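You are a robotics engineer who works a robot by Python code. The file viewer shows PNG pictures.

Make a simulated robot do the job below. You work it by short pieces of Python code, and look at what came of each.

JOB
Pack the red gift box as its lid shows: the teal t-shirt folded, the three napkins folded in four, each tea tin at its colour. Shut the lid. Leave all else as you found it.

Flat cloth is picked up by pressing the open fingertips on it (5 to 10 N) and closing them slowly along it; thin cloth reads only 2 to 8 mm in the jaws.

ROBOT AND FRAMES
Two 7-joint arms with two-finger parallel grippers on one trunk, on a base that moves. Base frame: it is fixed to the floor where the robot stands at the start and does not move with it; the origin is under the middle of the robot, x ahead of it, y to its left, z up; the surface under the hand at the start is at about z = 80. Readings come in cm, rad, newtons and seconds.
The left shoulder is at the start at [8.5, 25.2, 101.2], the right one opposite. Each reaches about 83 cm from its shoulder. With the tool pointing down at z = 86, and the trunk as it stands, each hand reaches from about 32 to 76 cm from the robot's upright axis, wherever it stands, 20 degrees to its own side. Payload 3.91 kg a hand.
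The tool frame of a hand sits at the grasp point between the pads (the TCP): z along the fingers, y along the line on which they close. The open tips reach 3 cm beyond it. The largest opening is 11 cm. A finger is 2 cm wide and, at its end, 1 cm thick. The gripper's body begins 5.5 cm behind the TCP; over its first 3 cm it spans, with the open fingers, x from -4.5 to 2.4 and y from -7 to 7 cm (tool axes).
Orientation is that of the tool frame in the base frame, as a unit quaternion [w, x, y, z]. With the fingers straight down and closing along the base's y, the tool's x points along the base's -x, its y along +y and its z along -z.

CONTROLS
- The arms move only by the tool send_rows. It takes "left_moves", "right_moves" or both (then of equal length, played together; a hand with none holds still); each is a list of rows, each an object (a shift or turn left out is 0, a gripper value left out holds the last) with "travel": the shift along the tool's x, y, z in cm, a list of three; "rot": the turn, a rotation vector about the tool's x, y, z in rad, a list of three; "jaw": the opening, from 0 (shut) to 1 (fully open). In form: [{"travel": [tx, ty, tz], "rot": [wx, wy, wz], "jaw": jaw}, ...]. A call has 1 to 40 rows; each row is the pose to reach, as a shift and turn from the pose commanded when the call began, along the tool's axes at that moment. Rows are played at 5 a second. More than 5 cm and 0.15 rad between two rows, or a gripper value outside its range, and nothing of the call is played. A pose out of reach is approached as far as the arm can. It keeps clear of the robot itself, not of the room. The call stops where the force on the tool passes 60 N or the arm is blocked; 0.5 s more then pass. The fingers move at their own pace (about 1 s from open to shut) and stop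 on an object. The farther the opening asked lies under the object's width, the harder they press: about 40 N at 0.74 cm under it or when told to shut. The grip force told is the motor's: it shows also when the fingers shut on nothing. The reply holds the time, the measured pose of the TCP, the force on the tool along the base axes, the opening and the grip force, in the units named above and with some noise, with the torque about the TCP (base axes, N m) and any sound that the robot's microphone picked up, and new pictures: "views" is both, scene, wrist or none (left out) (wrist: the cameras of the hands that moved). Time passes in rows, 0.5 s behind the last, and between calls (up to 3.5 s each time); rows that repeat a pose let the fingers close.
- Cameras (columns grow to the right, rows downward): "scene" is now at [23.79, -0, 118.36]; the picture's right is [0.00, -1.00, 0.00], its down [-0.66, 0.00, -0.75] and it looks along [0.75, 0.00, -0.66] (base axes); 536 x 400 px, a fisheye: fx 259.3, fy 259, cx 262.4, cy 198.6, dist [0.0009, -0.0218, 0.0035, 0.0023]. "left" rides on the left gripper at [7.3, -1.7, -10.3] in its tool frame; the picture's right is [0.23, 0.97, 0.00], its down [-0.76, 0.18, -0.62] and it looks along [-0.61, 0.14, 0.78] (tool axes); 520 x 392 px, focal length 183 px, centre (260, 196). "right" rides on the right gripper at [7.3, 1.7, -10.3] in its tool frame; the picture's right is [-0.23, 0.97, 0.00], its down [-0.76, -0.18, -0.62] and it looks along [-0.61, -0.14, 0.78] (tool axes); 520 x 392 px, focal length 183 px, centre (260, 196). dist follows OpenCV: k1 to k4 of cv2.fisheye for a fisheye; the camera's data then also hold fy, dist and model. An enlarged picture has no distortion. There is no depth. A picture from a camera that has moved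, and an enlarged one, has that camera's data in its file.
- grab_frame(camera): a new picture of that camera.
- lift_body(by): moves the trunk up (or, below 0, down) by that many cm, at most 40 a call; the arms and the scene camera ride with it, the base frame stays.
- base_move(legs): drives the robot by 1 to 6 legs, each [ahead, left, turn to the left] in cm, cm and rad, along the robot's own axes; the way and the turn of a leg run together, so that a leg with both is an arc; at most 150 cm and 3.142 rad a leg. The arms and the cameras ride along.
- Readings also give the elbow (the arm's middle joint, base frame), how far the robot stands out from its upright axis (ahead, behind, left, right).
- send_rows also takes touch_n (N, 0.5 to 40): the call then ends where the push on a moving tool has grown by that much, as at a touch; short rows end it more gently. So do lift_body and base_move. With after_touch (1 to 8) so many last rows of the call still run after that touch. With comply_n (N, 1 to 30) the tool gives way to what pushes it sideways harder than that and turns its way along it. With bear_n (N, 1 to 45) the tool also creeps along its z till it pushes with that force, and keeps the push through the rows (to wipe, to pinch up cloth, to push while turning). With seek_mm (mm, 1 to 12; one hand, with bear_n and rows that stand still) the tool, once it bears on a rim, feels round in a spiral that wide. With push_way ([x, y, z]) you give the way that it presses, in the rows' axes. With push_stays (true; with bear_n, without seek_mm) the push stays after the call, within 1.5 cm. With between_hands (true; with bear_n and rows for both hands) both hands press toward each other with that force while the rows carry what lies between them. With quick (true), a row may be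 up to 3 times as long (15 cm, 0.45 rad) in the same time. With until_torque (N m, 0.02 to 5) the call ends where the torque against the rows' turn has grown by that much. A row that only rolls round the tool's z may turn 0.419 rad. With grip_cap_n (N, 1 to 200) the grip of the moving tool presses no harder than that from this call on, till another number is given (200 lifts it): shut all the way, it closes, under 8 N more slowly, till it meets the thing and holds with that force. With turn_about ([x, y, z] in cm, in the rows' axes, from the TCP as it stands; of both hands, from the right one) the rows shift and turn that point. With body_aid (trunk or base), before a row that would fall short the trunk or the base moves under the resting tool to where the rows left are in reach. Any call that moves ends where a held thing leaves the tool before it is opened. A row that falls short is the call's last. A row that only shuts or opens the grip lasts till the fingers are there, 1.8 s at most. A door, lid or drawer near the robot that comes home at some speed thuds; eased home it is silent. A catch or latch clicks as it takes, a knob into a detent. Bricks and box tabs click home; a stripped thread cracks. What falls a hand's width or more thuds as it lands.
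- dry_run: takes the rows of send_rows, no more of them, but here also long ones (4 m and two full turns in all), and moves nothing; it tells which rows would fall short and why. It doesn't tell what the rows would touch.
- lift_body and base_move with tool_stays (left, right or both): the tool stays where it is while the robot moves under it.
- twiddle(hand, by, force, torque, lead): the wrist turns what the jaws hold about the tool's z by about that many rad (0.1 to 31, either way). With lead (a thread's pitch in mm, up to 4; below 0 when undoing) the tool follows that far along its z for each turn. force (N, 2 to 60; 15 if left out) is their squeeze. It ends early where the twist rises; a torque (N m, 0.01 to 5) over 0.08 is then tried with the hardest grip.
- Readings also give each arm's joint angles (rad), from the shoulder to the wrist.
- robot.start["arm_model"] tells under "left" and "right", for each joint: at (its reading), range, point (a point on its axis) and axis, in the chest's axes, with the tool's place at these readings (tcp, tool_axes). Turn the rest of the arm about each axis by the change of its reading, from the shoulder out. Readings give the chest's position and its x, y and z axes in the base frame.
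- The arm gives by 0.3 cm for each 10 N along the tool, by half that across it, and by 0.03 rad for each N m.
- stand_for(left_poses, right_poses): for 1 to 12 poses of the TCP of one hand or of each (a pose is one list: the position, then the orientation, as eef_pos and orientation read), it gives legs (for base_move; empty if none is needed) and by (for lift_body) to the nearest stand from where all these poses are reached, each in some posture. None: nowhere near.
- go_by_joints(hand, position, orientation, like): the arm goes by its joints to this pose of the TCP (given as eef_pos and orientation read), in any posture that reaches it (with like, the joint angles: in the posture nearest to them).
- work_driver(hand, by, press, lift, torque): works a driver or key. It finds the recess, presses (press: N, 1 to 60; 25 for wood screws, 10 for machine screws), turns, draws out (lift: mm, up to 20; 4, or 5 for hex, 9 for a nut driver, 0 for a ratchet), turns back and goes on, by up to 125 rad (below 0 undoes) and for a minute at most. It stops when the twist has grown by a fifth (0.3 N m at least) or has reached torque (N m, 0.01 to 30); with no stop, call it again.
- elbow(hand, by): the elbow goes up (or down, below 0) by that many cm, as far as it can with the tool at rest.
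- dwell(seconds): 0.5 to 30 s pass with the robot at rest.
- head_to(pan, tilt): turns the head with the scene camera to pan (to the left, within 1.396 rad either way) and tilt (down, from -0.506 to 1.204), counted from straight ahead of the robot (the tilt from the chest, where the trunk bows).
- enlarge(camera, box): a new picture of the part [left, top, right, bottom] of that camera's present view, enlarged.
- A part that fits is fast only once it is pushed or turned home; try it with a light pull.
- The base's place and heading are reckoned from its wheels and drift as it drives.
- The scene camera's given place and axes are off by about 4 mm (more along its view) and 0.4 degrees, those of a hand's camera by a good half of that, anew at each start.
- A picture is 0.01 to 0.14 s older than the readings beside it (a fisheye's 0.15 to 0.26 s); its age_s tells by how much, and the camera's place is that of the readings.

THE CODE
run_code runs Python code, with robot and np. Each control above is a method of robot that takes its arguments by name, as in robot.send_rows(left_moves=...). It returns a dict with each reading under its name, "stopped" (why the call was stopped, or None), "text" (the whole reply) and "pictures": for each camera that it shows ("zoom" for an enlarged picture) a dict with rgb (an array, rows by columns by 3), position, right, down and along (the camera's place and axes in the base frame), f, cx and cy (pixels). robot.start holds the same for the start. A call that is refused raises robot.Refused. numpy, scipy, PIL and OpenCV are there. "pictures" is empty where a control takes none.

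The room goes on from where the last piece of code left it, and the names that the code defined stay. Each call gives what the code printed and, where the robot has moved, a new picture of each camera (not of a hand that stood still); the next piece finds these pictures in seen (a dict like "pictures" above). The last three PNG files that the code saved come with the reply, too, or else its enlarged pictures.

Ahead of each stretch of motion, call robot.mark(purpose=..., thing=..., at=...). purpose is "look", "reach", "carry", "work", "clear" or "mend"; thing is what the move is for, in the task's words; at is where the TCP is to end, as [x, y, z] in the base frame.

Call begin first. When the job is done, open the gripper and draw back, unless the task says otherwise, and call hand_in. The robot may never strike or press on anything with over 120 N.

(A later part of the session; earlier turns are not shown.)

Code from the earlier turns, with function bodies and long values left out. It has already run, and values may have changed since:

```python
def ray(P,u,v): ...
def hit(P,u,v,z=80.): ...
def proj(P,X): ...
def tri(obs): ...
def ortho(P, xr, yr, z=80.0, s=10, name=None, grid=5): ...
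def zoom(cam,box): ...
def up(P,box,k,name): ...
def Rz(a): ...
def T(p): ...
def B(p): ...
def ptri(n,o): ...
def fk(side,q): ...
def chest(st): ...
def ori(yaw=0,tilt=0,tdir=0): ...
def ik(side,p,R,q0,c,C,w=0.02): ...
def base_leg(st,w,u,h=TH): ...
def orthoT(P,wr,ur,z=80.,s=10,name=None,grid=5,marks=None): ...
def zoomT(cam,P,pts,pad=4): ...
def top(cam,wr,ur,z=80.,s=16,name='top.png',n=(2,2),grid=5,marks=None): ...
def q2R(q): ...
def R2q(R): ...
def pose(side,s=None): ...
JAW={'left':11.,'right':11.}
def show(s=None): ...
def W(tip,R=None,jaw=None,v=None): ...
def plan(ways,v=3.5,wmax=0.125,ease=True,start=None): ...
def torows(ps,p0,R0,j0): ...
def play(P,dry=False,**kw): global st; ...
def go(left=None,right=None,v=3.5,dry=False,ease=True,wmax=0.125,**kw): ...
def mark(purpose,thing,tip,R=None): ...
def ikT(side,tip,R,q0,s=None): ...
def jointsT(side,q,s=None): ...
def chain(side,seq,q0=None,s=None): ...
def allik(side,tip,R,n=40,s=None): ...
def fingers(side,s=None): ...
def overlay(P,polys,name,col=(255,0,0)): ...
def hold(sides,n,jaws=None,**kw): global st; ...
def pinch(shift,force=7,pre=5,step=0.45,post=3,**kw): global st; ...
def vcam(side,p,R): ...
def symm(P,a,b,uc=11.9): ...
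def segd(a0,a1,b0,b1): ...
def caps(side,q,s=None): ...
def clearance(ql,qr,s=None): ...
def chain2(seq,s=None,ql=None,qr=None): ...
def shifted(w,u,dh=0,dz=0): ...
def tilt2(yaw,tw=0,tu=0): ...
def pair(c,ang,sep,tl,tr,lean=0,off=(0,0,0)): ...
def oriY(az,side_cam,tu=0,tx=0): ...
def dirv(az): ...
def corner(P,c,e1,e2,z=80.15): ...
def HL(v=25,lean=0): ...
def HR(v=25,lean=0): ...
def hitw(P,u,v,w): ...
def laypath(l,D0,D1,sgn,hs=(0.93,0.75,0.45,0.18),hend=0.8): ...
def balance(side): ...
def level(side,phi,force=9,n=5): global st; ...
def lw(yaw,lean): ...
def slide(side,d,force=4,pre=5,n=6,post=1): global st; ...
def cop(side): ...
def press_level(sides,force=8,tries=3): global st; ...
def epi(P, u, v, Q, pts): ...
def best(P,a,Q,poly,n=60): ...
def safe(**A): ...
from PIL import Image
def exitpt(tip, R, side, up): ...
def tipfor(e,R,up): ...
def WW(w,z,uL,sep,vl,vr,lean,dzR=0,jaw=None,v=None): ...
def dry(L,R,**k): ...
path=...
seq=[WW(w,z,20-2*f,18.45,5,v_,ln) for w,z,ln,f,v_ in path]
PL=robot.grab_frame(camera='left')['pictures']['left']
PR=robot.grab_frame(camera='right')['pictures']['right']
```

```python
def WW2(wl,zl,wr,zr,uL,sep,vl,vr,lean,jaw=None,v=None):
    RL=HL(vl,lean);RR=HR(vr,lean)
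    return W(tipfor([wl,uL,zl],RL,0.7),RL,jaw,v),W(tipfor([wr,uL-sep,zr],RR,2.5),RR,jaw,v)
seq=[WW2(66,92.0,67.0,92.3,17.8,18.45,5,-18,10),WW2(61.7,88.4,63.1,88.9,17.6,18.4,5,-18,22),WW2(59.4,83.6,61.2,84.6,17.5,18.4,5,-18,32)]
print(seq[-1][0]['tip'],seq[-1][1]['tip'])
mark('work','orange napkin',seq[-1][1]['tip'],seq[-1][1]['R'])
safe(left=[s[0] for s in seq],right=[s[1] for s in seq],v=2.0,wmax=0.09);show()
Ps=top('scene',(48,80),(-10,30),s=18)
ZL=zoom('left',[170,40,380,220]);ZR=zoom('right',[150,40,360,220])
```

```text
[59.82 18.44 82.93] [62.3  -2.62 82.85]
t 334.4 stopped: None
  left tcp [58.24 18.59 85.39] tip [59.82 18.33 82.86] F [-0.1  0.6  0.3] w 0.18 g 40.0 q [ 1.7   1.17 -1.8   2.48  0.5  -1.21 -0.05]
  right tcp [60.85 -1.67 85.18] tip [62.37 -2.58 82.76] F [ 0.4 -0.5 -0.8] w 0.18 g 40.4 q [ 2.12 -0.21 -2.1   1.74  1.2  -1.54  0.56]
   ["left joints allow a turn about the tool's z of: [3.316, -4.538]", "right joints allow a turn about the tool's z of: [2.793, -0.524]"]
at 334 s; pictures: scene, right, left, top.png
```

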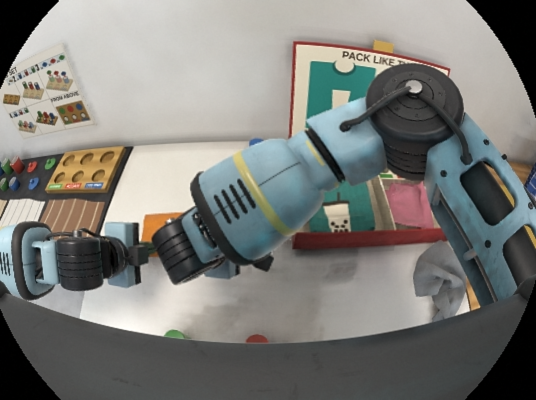

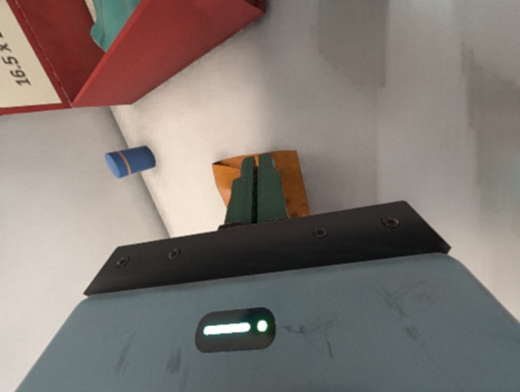

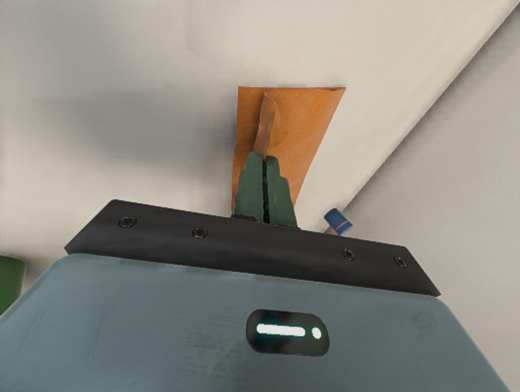

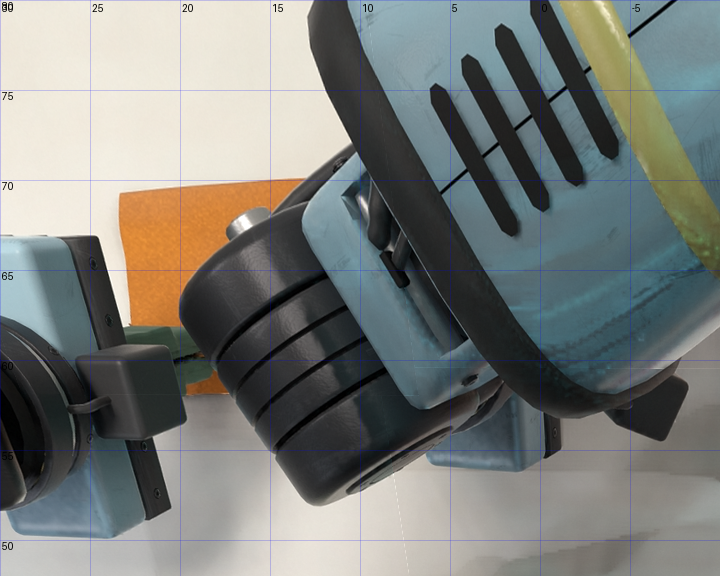

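```python
PL=robot.grab_frame(camera='left')['pictures']['left'];PR=robot.grab_frame(camera='right')['pictures']['right']
print('L corner',T(hit(PL,238.5,86.5,80.1)),'L fold',T(hit(PL,346,87,80.4)))
print('R corner',T(hit(PR,297.5,149.5,80.1)),'R fold',T(hit(PR,212,163,80.4)))
ZL=zoom('left',[220,70,360,190]);ZR=zoom('right',[195,125,325,225])
```

```text
L corner [58.29 23.33 80.1 ] L fold [69.32 24.24 80.4 ]
R corner [60.2  -3.15 80.1 ] R fold [71.49 -2.87 80.4 ]
at 334 s; pictures: 578_zoom.png, 579_zoom.png
```

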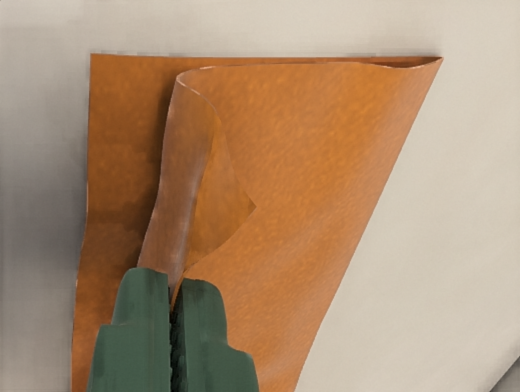

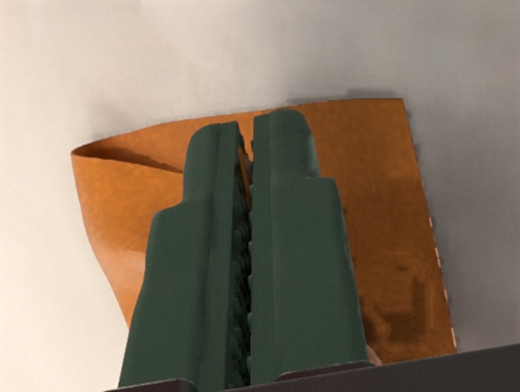

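```python
seq=[WW2(63,88.0,64.6,88.6,17.6,18.4,5,-18,20),WW2(68,92.6,69.4,92.9,17.7,18.4,5,-18,5),WW2(71.6,92.9,73.2,93.1,17.8,18.4,5,-18,-2),WW2(72.6,92.0,74.3,92.2,17.8,18.4,5,-18,-2)]
mark('mend','orange napkin',seq[-1][1]['tip'],seq[-1][1]['R'])
safe(left=[s[0] for s in seq],right=[s[1] for s in seq],v=2.0,wmax=0.11);show()
ZL=zoom('left',[150,30,330,200]);ZR=zoom('right',[210,90,390,230])
Ps=top('scene',(48,80),(-10,30),s=18)
```

```text
t 337.0 stopped: None
  left tcp [72.68 19.13 94.3 ] tip [72.6  18.87 91.31] F [-0.1  0.4  0.1] w 0.14 g 40.2 q [ 2.02  0.82 -1.63  1.65  1.65 -1.47 -0.73]
  right tcp [74.3  -1.45 93.03] tip [74.21 -2.38 90.18] F [ 0.2 -0.3 -0.8] w 0.18 g 39.7 q [ 2.07 -0.24 -1.85  0.83  1.68 -1.68 -0.54]
   ["left joints allow a turn about the tool's z of: [2.269, -3.665]", "right joints allow a turn about the tool's z of: [3.142, -2.443]"]
at 337 s; pictures: scene, right, left, top.png
```

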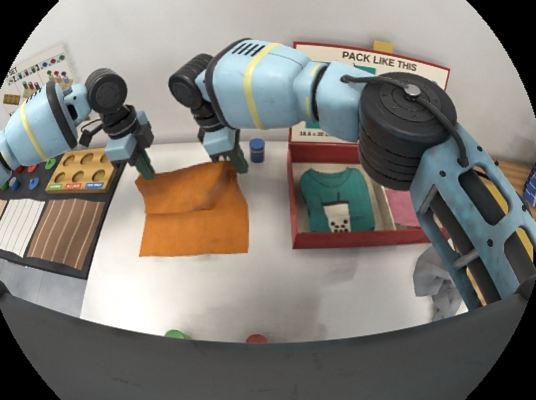

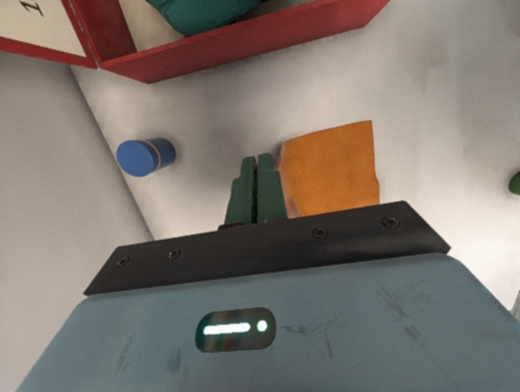

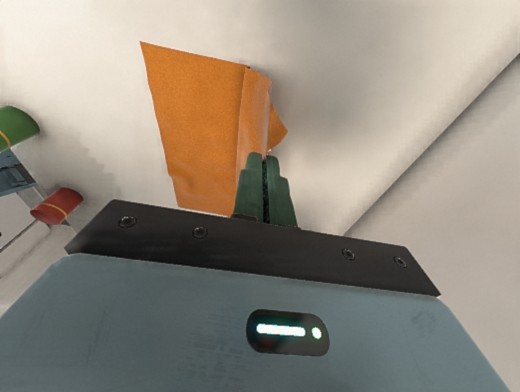

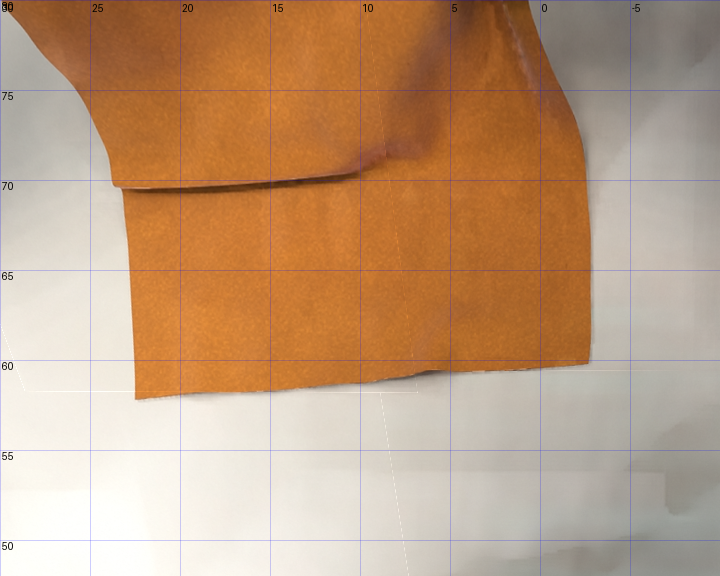

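```python
ZL=zoom('left',[215,45,305,135]);Z=zoom('scene',[125,165,195,235])
```

```text
at 337 s; pictures: 590_zoom.png, 591_zoom.png
```

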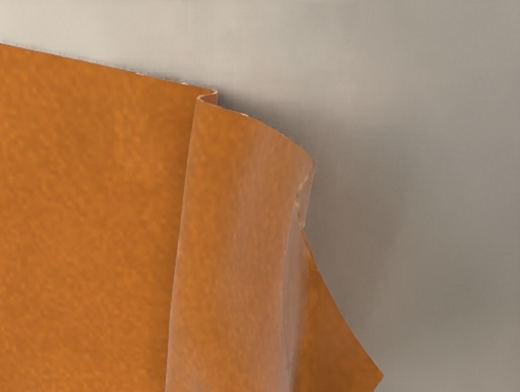

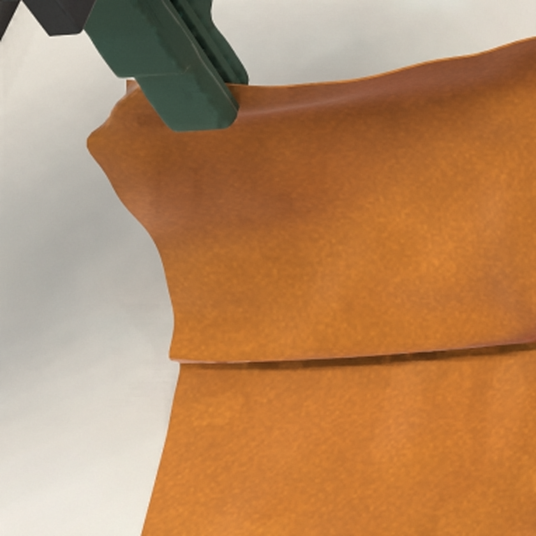

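```python
a,b=WW2(75.4,92.0,75.6,92.2,17.8,18.4,5,-18,-8)
mark('mend','orange napkin',a['tip'],a['R'])
safe(left=[a],right=[b],v=1.2,wmax=0.11);show()
Ps=top('scene',(48,80),(-10,30),s=18)
ZL=zoom('left',[150,30,310,190])
```

```text
right hand would fall short: row 3, 4, 5 (row 3: the arm would meet the robot's body; short by 0.6 cm and 0.052 rad; no clear posture reaches the last pose from here; it does with the base 10.0 cm ahead and 0.0 to the left; it does with the tool turned by [-0.07, -0.244, 0.087] rad about the base axes; with body_aid the robot looks for a place from which the rows are in reach)
t 337.0 stopped: None
  left tcp [72.68 19.13 94.3 ] tip [72.6  18.87 91.31] F [-0.1  0.4  0.1] w 0.14 g 40.2 q [ 2.02  0.82 -1.63  1.65  1.65 -1.47 -0.73]
  right tcp [74.3  -1.45 93.03] tip [74.21 -2.38 90.18] F [ 0.2 -0.3 -0.8] w 0.18 g 39.7 q [ 2.07 -0.24 -1.85  0.83  1.68 -1.68 -0.54]
   ["left joints allow a turn about the tool's z of: [2.269, -3.665]", "right joints allow a turn about the tool's z of: [3.142, -2.443]"]
at 337 s; pictures: scene, top.png
```

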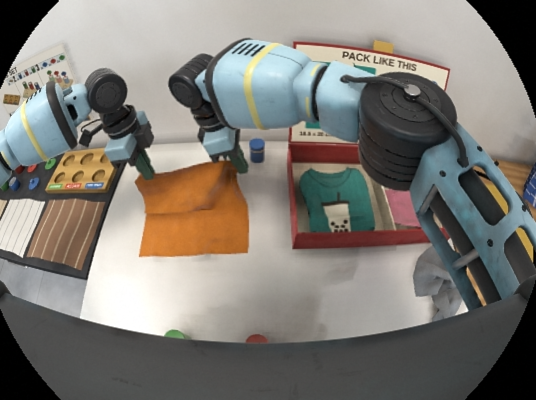

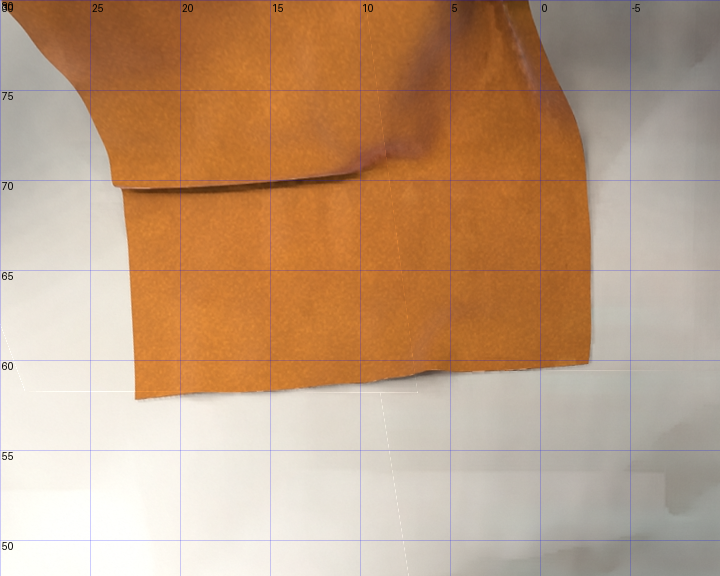

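```python
a,b=WW2(75.4,92.1,74.3,92.2,17.8,18.4,5,-18,-6)
mark('mend','orange napkin',a['tip'],a['R'])
safe(left=[a],v=1.2,wmax=0.11);show()
Ps=top('scene',(48,80),(-10,30),s=18)
ZL=zoom('left',[150,30,310,190])
```

```text
t 338.5 stopped: None
  left tcp [75.68 19.02 94.27] tip [75.36 18.75 91.3 ] F [-0.1  0.2  0.1] w 0.14 g 40.0 q [ 2.01  0.7  -1.62  1.42  1.71 -1.54 -0.84]
  right tcp [74.28 -1.45 93.03] tip [74.18 -2.37 90.18] F [ 0.2 -0.7 -0.7] w 0.18 g 39.8 q [ 2.07 -0.24 -1.85  0.83  1.68 -1.68 -0.53]
   ["left joints allow a turn about the tool's z of: [2.094, -3.84]"]
at 339 s; pictures: scene, left, top.png
```

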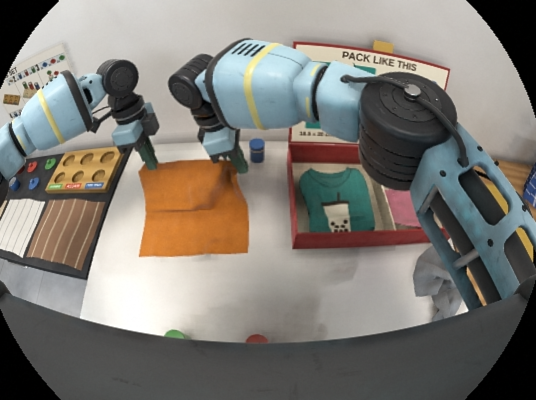

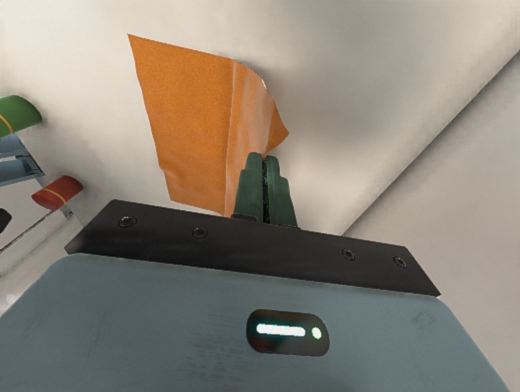

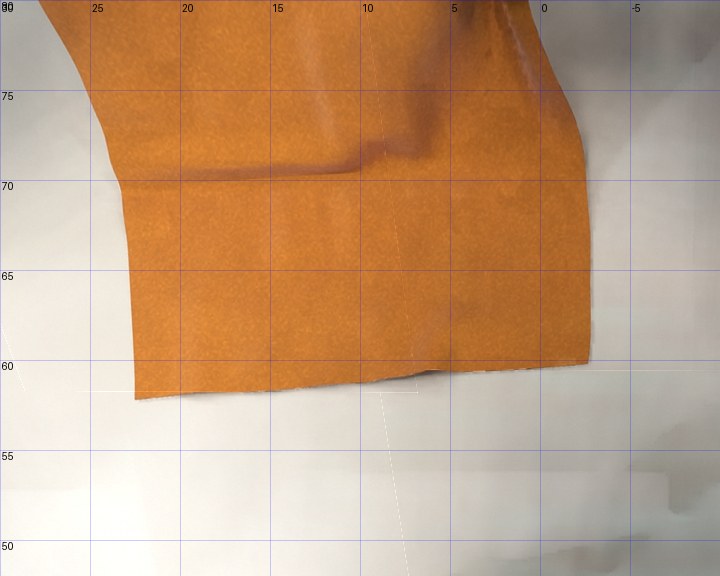

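```python
seq=[WW2(74.8,90.5,74.3,91.8,17.8,18.35,5,-18,-2),WW2(70.5,90.3,71.6,91.5,17.8,18.35,5,-18,4),WW2(66,88.3,67.5,89.3,17.7,18.35,5,-18,14),WW2(62.4,85.4,64.1,86.3,17.6,18.35,5,-18,24)]
mark('work','orange napkin',seq[-1][1]['tip'],seq[-1][1]['R'])
safe(left=[s[0] for s in seq],right=[s[1] for s in seq],v=1.8,wmax=0.11);show()
ZL=zoom('left',[180,50,360,190]);ZR=zoom('right',[180,110,360,230])
```

```text
t 341.0 stopped: None
  left tcp [61.46 18.83 87.47] tip [62.68 18.57 84.74] F [-0.   0.6  0. ] w 0.18 g 39.9 q [ 1.83  1.13 -1.75  2.36  0.87 -1.19 -0.21]
  right tcp [63.79 -1.6  87.03] tip [64.95 -2.52 84.42] F [ 0.4 -0.6 -0.8] w 0.18 g 40.2 q [ 2.15 -0.15 -2.04  1.63  1.34 -1.48  0.31]
   ["left joints allow a turn about the tool's z of: [3.142, -3.316]", "right joints allow a turn about the tool's z of: [2.967, -3.142]"]
at 341 s; pictures: scene, right, left, 611_zoom.png, 612_zoom.png
```

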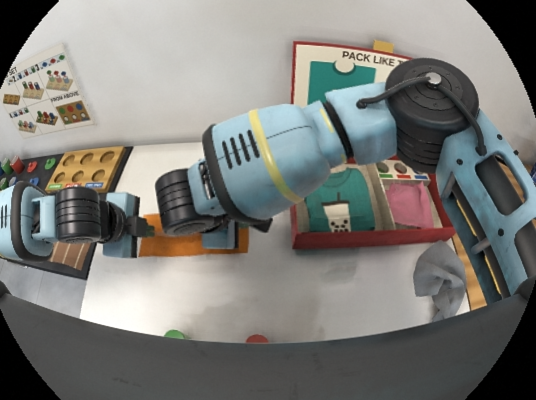

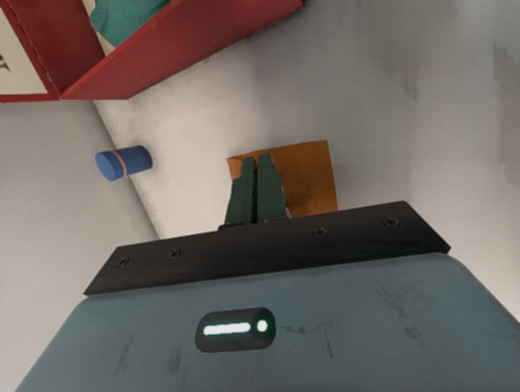

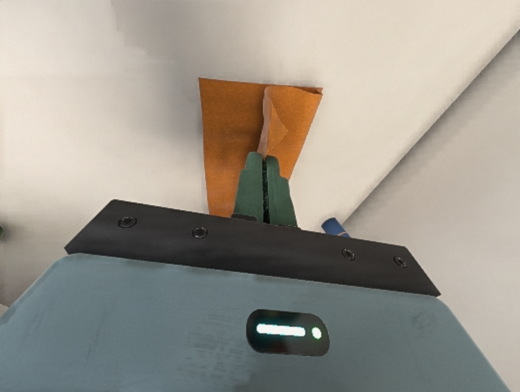

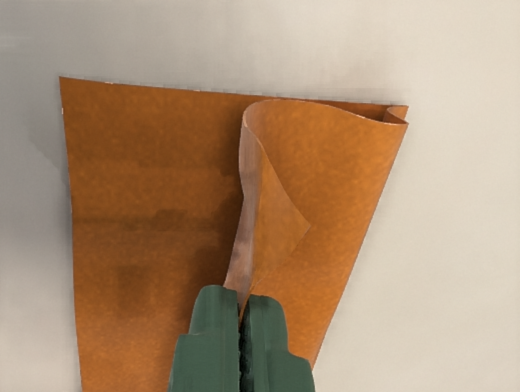

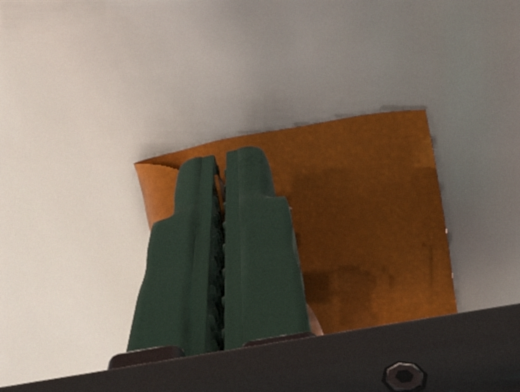

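```python
PL=robot.grab_frame(camera='left')['pictures']['left'];PR=robot.grab_frame(camera='right')['pictures']['right']
print('L corner',T(hit(PL,199,78,80.1)),'L fold',T(hit(PL,323,88,80.2)))
print('R corner',T(hit(PR,327,140,80.1)),'R fold',T(hit(PR,227,159,80.4)))
RL=HL(5,32);RR=HR(-18,32)
a1,b1=WW2(60.2,83.0,62.2,84.1,17.5,18.35,5,-18,30)
a2=W([59.3,18.4,80.9],RL);b2=W([62.3,-2.45,81.0],RR)
print(exitpt(a2['tip'],RL,0,0.7),exitpt(b2['tip'],RR,0,2.5),np.linalg.norm(exitpt(a2['tip'],RL,0,0.7)-exitpt(b2['tip'],RR,0,2.5)))
mark('work','orange napkin',b2['tip'],RR)
safe(left=[a1,a2],right=[b1,b2],v=1.5,wmax=0.11);show()
ZL=zoom('left',[200,60,380,190]);ZR=zoom('right',[160,110,340,230])
```

```text
L corner [58.52 23.24 80.1 ] L fold [69.75 23.98 80.2 ]
R corner [60.37 -3.25 80.1 ] R fold [71.51 -2.98 80.4 ]
[58.88 17.46 81.57] [61.2  -0.73 82.75] 18.37700174436189
t 342.7 stopped: None
  left tcp [57.68 18.67 83.4 ] tip [59.26 18.4  80.87] F [0.3 0.7 0.4] w 0.18 g 40.3 q [ 1.68  1.16 -1.86  2.46  0.42 -1.18 -0.01]
  right tcp [60.74 -1.54 83.42] tip [62.25 -2.48 81.  ] F [ 0.4 -0.9 -0.6] w 0.18 g 40.3 q [ 2.05 -0.21 -2.09  1.71  1.15 -1.56  0.55]
   ["left joints allow a turn about the tool's z of: [3.316, -4.538]", "right joints allow a turn about the tool's z of: [2.793, -0.698]"]
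at 343 s; pictures: scene, right, left, 618_zoom.png, 619_zoom.png
```

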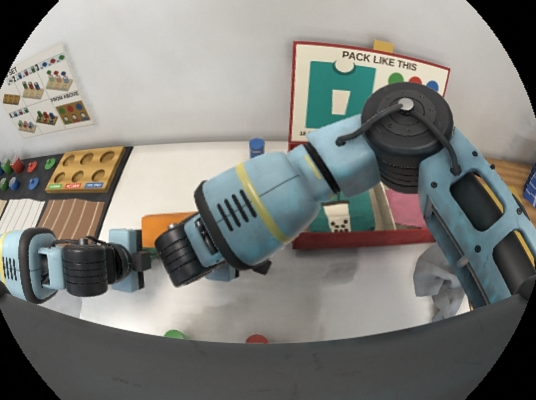

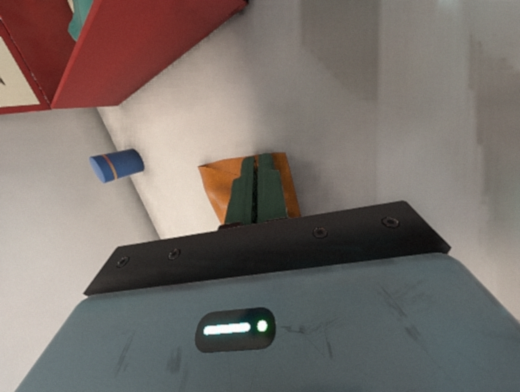

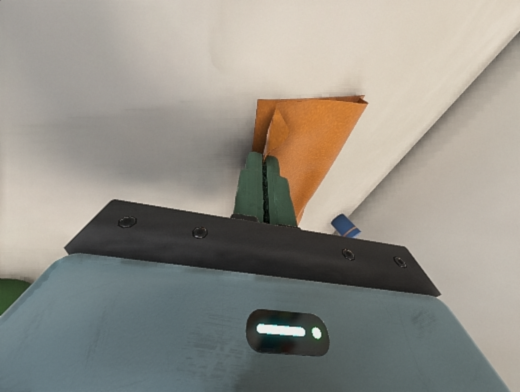

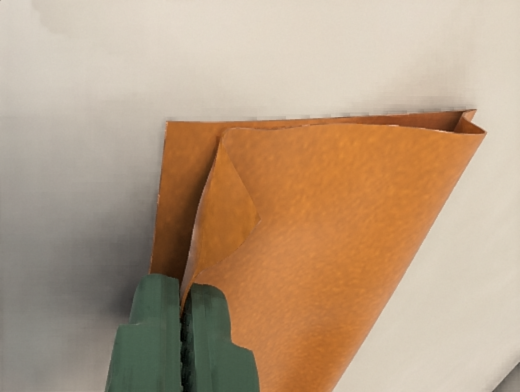

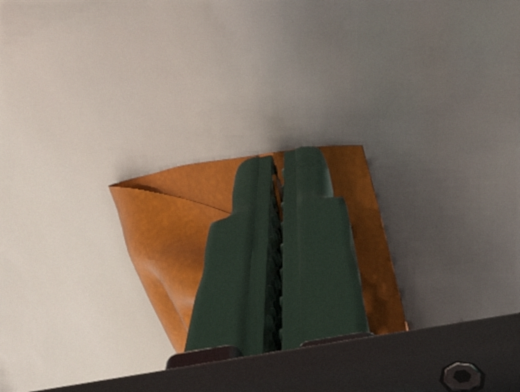

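```python
aL=a2['tip'];bR=b2['tip']
L=[W(aL+[0,0,0.15],RL,0.8,v=0.15),W(aL+[-0.15,0,0.45],RL,1.6,v=0.2),W(aL+[-1.6,0.1,2.0],RL,1.6),W([59.5,19.5,86],HL(5,15),1.0)]
Rr=[W(bR+[0,0,0.15],RR,0.8,v=0.15),W(bR+[-0.15,0,0.45],RR,1.6,v=0.2),W(bR+[-2.2,0.3,2.0],RR,1.6),W([58,-3,86.5],HR(-5,20),1.6)]
mark('clear','orange napkin',Rr[-1]['tip'],Rr[-1]['R'])
safe(left=L,right=Rr,v=1.6,wmax=0.11);show()
ZL=zoom('left',[180,50,380,210]);ZR=zoom('right',[130,90,330,240])
```

```text
left hand would fall short: row 6 (row 6: joint 4 at its end (1 is at the shoulder); short by 1.0 cm and 0.0 rad; another posture of the arm reaches the last pose; with body_aid the robot looks for a place from which the rows are in reach)
t 342.7 stopped: None
  left tcp [57.68 18.67 83.4 ] tip [59.26 18.4  80.87] F [0.3 0.7 0.4] w 0.18 g 40.3 q [ 1.68  1.16 -1.86  2.46  0.42 -1.18 -0.01]
  right tcp [60.74 -1.54 83.42] tip [62.25 -2.48 81.  ] F [ 0.4 -0.9 -0.6] w 0.18 g 40.3 q [ 2.05 -0.21 -2.09  1.71  1.15 -1.56  0.55]
   ["left joints allow a turn about the tool's z of: [3.316, -4.538]", "right joints allow a turn about the tool's z of: [2.793, -0.698]"]
at 343 s; pictures: scene, 622_zoom.png, 623_zoom.png
```

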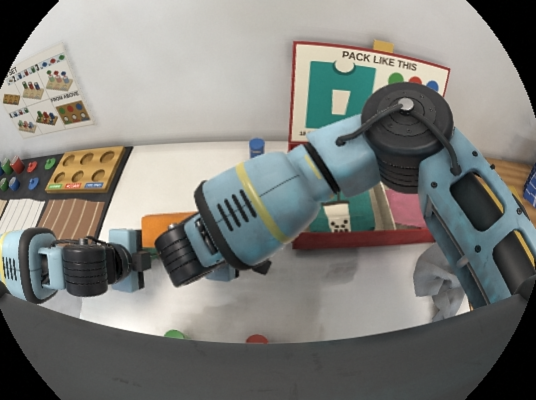

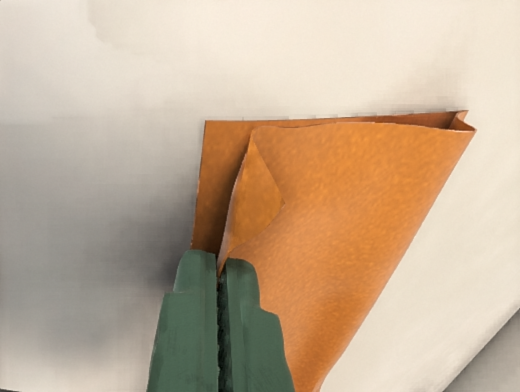

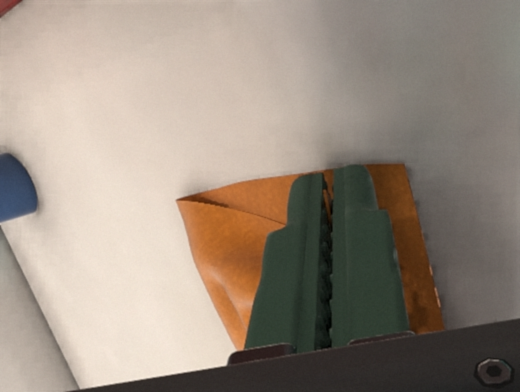

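```python
L=[W(aL+[0,0,0.15],RL,0.8,v=0.15),W(aL+[-0.15,0,0.45],HL(5,30),1.6,v=0.2),W(aL+[-1.5,0.1,2.0],HL(5,22),1.6),W([59.5,19.5,86],HL(5,8),1.0)]
safe(left=L,right=Rr,v=1.6,wmax=0.11);show()
ZL=zoom('left',[160,30,380,210]);ZR=zoom('right',[130,90,330,240])
```

```text
t 345.3 stopped: None
  left tcp [59.16 19.79 89.  ] tip [59.57 19.53 86.04] F [-0.2  0.6  0.1] w 0.97 g 0.1 q [ 1.93  1.13 -1.72  2.29  1.29 -1.29 -0.38]
  right tcp [57.04 -2.67 89.29] tip [58.07 -2.93 86.49] F [ 0.5 -0.6 -0.7] w 1.55 g 0.0 q [ 2.12  0.03 -1.9   1.99  1.24 -1.46  0.46]
   ["left joints allow a turn about the tool's z of: [2.618, -3.316]", "right joints allow a turn about the tool's z of: [2.793, -3.491]"]
at 345 s; pictures: scene, right, left, 627_zoom.png, 628_zoom.png
```

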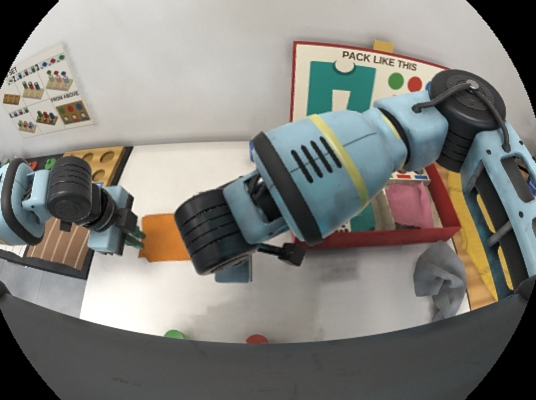

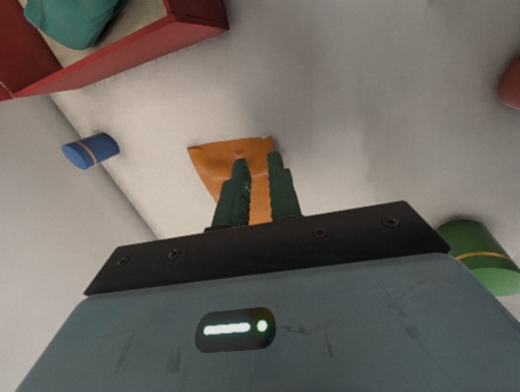

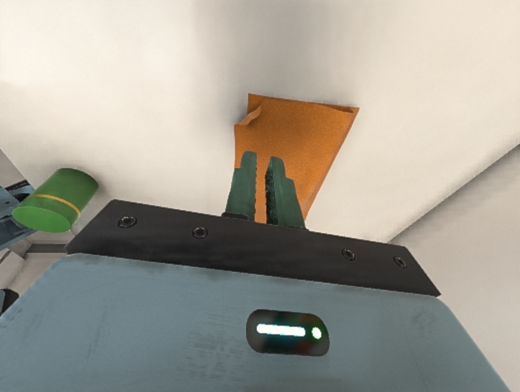

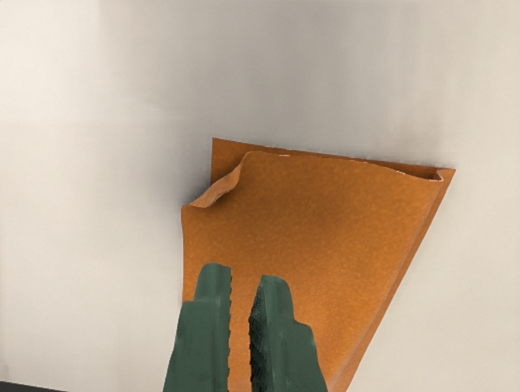

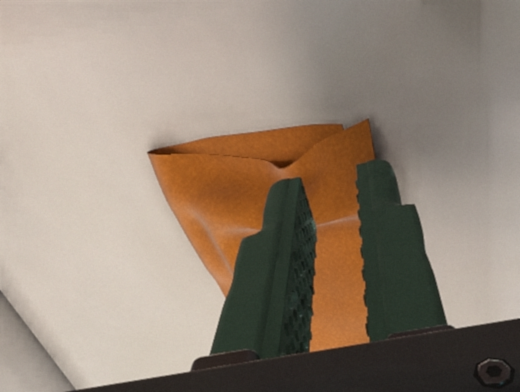

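```python
print('base1',T(hit(ZL,248,152,80.4)),'base2',T(hit(ZL,185,207,80.4)),'bottom corner',T(hit(ZL,213,138,80.1)),'fold',T(hit(ZL,455,169,80.1)))
Z=zoom('scene',[125,225,175,275])
ZL2=zoom('left',[222,85,282,135])
```

```text
base1 [59.77 23.04 80.4 ] base2 [57.5  20.24 80.4 ] bottom corner [58.26 23.2  80.1 ] fold [69.56 24.13 80.1 ]
at 345 s; pictures: 630_zoom.png, 631_zoom.png
```

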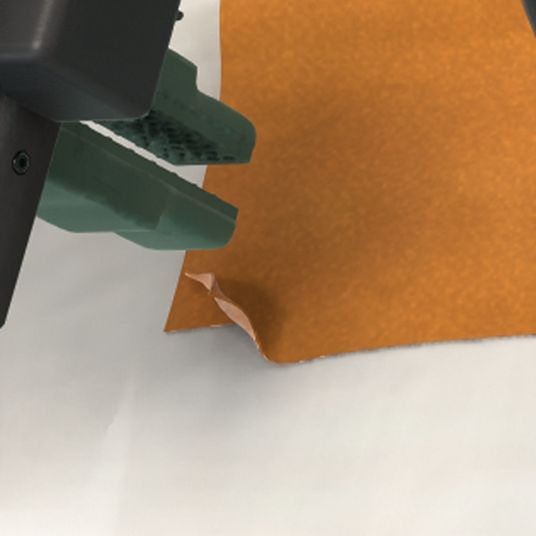

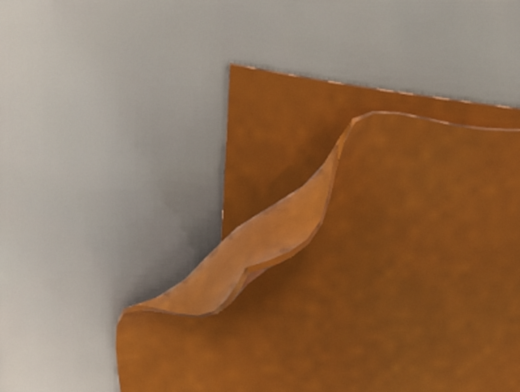

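```python
R0=HL(0,0)
L=[W([61.9,19.0,82.5],R0,0.1),W([61.6,19.2,80.55],R0,0.1,v=0.8),W([58.6,21.7,80.45],R0,0.1,v=0.8),W([56.2,23.6,80.25],R0,0.1,v=0.8),W([55.8,23.8,82],R0,0.1,v=1.0),W([60,21,88],ori(-105),2.0)]
Rr=[W([58,-3,88],ori(80,20,0),2),W([58,-3,89],ori(68,20,0),2.5),W([58,-2.5,89.5],ori(50,20,0),3),W([58,-2,89.5],ori(35,20,0),4),W([58,-1.5,89.5],ori(25,20,0),4.5),W([58,0,89],ori(5,22,0),5)]
mark('work','orange napkin',[56.2,23.6,80.25],R0)
safe(left=L,right=Rr,v=2.2,wmax=0.125);show()
ZL=zoom('left',[130,30,400,240])
```

```text
t 350.1 stopped: None
  left tcp [59.97 20.94 90.97] tip [59.97 20.95 87.97] F [-0.   0.6  0.3] w 2.02 g 0.0 q [ 2.02  1.06 -1.74  2.18  1.48 -1.44 -0.7 ]
  right tcp [56.84  0.02 91.77] tip [57.96  0.02 88.98] F [ 0.4 -0.7 -0.7] w 4.97 g 0.1 q [ 1.98  0.04 -1.71  2.    1.12 -1.61  1.88]
   ["left joints allow a turn about the tool's z of: [2.269, -3.665]", "right joints allow a turn about the tool's z of: [1.396, -5.061]"]
at 350 s; pictures: scene, right, left, 634_zoom.png
```

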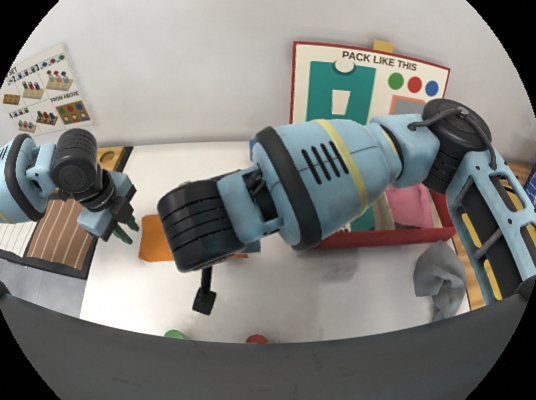

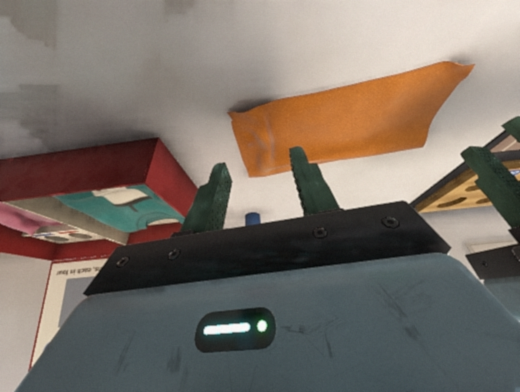

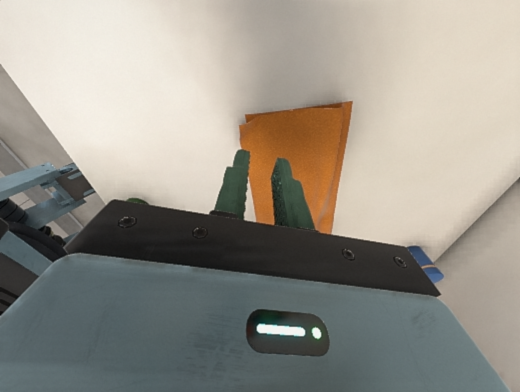

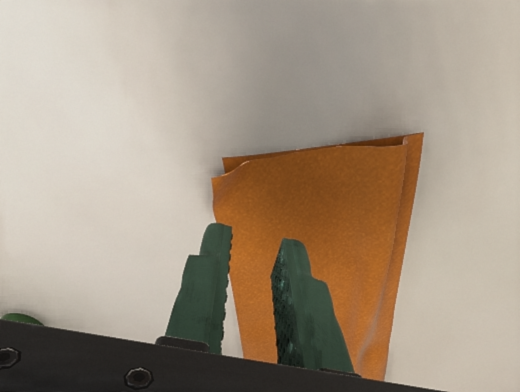

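```python
PsR=top('right',(52,76),(-8,28),z=80.3,s=22,name='topR.png',grid=2)
PsL=top('left',(52,76),(-8,28),z=80.3,s=22,name='topL.png',grid=2)
ZR=zoom('right',[215,30,485,200]);Image.fromarray(ZR['rgb']).resize((1040,int(1040*ZR['rgb'].shape[0]/ZR['rgb'].shape[1]))).save('zr.png')
```

```text
at 350 s; pictures: topR.png, topL.png, zr.png
```

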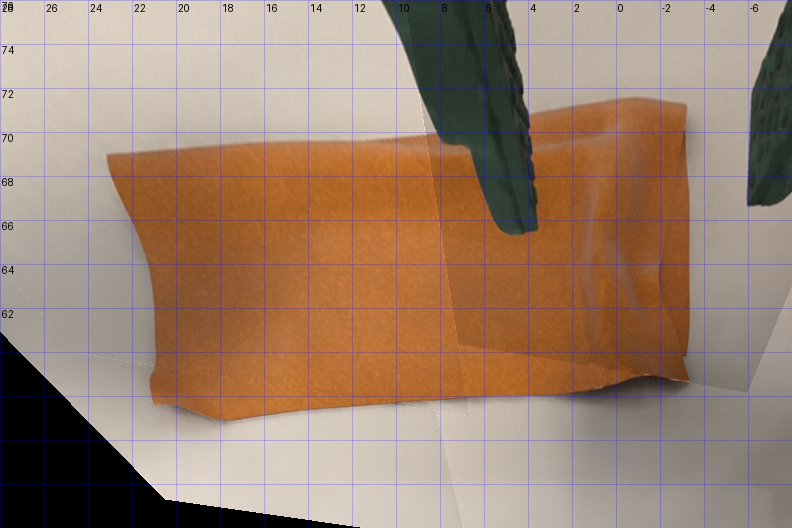

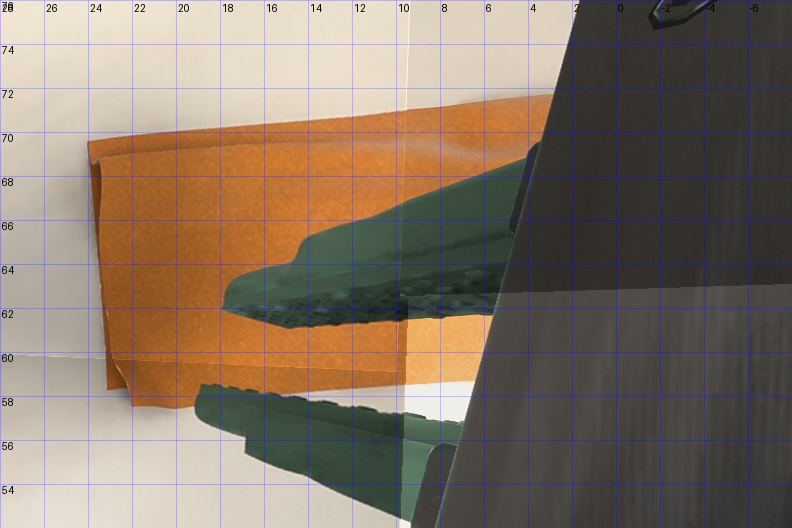

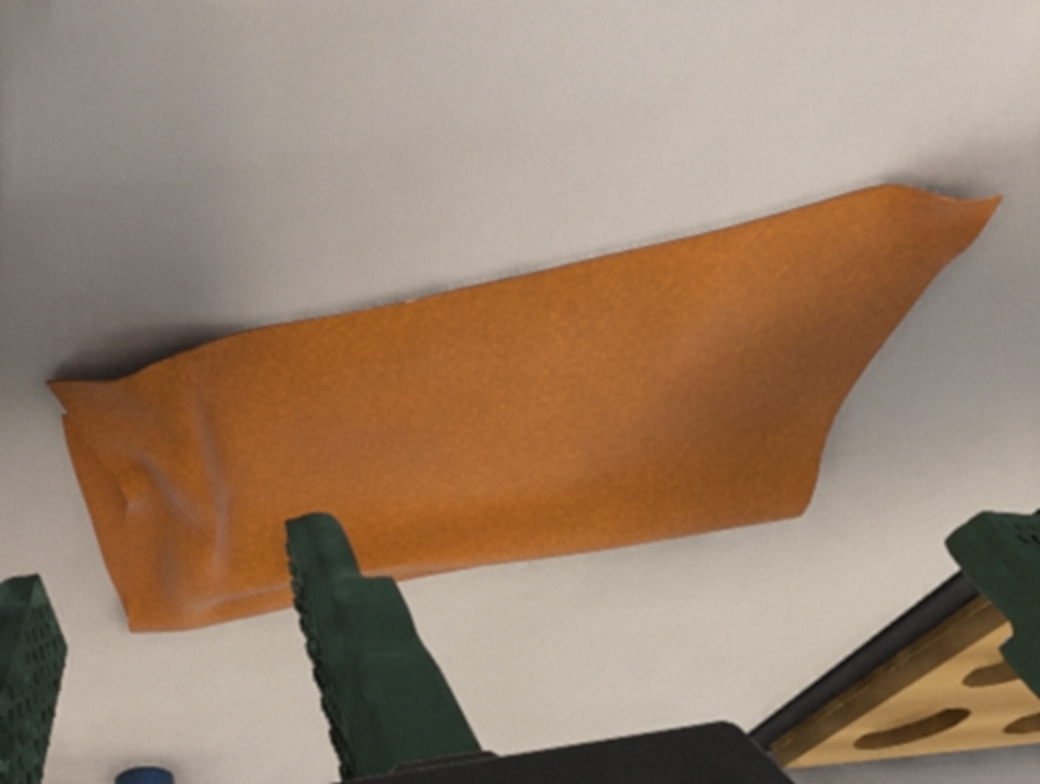

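```python
M5=Rz(np.radians(5));RL=M5@tilt2(-180,0,0);RR=M5@tilt2(0,20,0)
tL=np.array([69.0,11.2,80.6]);tR=np.array([60.9,9.6,83.0])
L=[W([66,19,88],ori(-140),4),W([69.6,13,85],RL,4.6),W(tL+[0,0,1.5],RL,4.6),W(tL,RL,4.6,v=0.8)]
Rr=[W([57,2,88],RR,5),W([58.5,6.5,86],RR,5),W(tR+[-1,-0.5,1],RR,5),W(tR,RR,5)]
mark('reach','orange napkin',tL,RL)
safe(left=L,right=Rr,v=2.6);show()
ZL=zoom('left',[100,30,440,240]);ZR=zoom('right',[80,30,420,240])
```

```text
t 353.3 stopped: None
  left tcp [69.01 11.27 83.57] tip [69.   11.27 80.57] F [0.3 0.6 0.4] w 4.61 g 0.1 q [ 1.9   0.63 -1.78  1.73  1.43 -1.32 -1.92]
  right tcp [59.93  9.52 85.85] tip [60.96  9.6  83.03] F [ 0.3 -0.5 -0.5] w 4.97 g 0.1 q [ 1.86 -0.21 -1.77  1.54  1.07 -1.46  1.74]
   ["left joints allow a turn about the tool's z of: [1.047, -4.887]", "right joints allow a turn about the tool's z of: [1.745, -1.92]"]
at 353 s; pictures: scene, right, left, 649_zoom.png, 650_zoom.png
```

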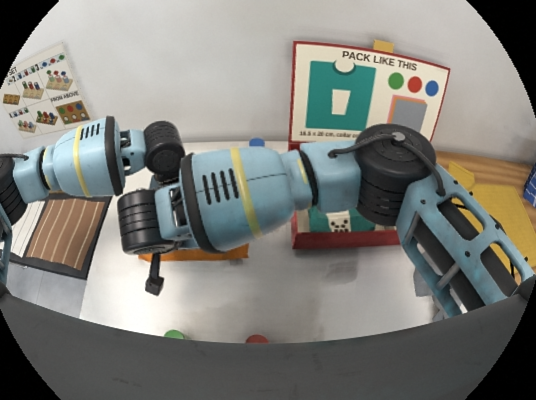

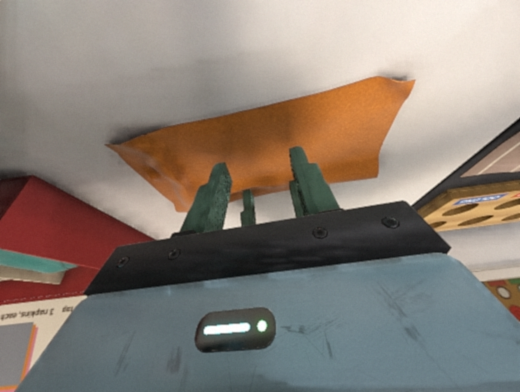

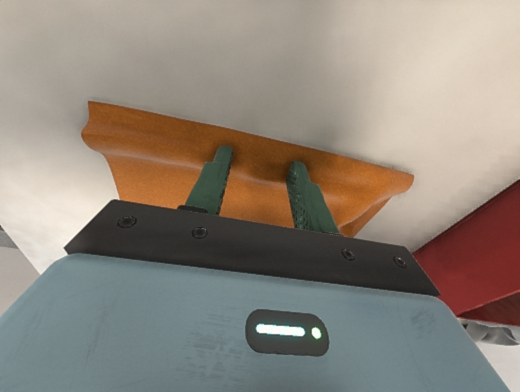

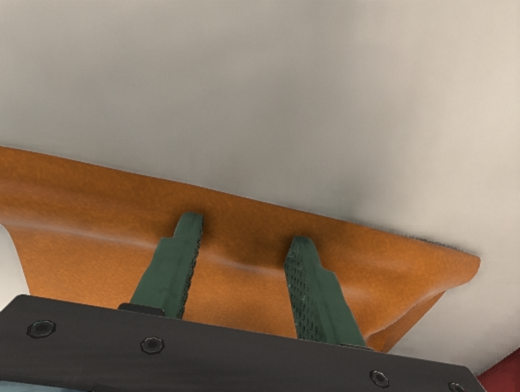

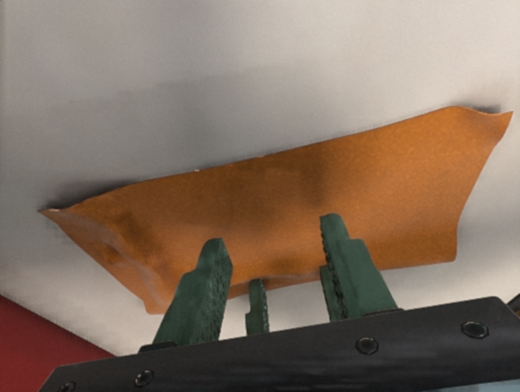

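```python
mark('work','orange napkin',[69,11.2,80.1],RL)
press_level(['left'],force=9);show()
y,f=cop('left');print(y,f)
if abs(y)<0.7*2.8:
    pinch({'left':[0,0,0]},force=9,pre=1,step=0.45,post=3);show()
ZL=zoom('left',[60,30,440,260]);ZR=zoom('right',[80,30,440,240])
```

```text
left load 9.2 N at y -0.71 of 2.8 z [-0.    0.01 -1.  ]
t 354.7 stopped: None
  left tcp [69.05 11.18 83.04] tip [69.05 11.2  80.04] F [-1.8  1.8  9.2] w 4.61 g 0.0 q [ 1.89  0.62 -1.78  1.72  1.42 -1.31 -1.92]
  right tcp [59.89  9.49 85.82] tip [60.92  9.57 83.  ] F [ 0.2 -0.5 -0.6] w 4.97 g 0.1 q [ 1.86 -0.21 -1.77  1.54  1.07 -1.46  1.74]
   ["left joints allow a turn about the tool's z of: [1.047, -5.061]"]
-0.7134829728697774 9.186946183054078
t 359.7 stopped: None
  left tcp [69.07 11.13 83.07] tip [69.07 11.13 80.07] F [ 0.2 -0.3  7.8] w 0.61 g 31.2 q [ 1.89  0.63 -1.77  1.72  1.42 -1.31 -1.93]
  right tcp [59.92  9.48 85.83] tip [60.95  9.56 83.01] F [ 0.1 -0.5 -0.7] w 4.97 g 0.0 q [ 1.86 -0.21 -1.77  1.54  1.07 -1.46  1.74]
   ["left joints allow a turn about the tool's z of: [1.047, -5.061]"]
at 360 s; pictures: scene, left, 654_zoom.png, 655_zoom.png
```

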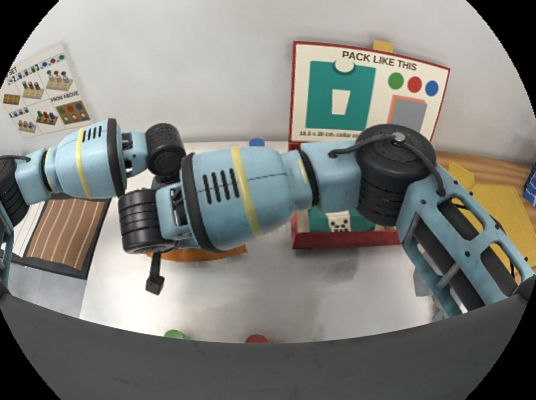

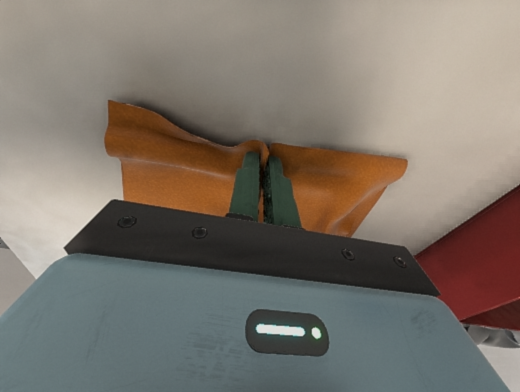

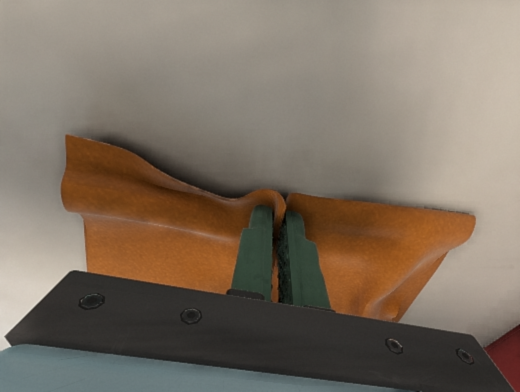

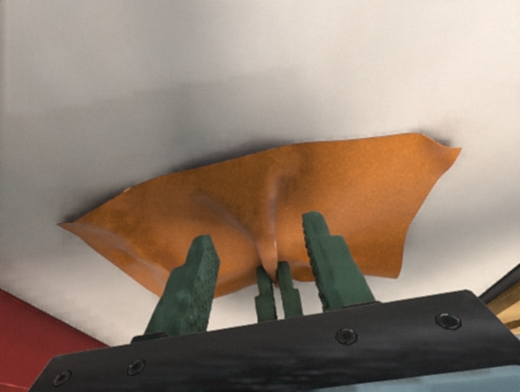

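```python
PsR=top('right',(52,76),(-8,28),z=80.3,s=22,name='topR.png',grid=2)
ZR=zoom('right',[190,70,350,200])
```

```text
at 360 s; pictures: topR.png
```

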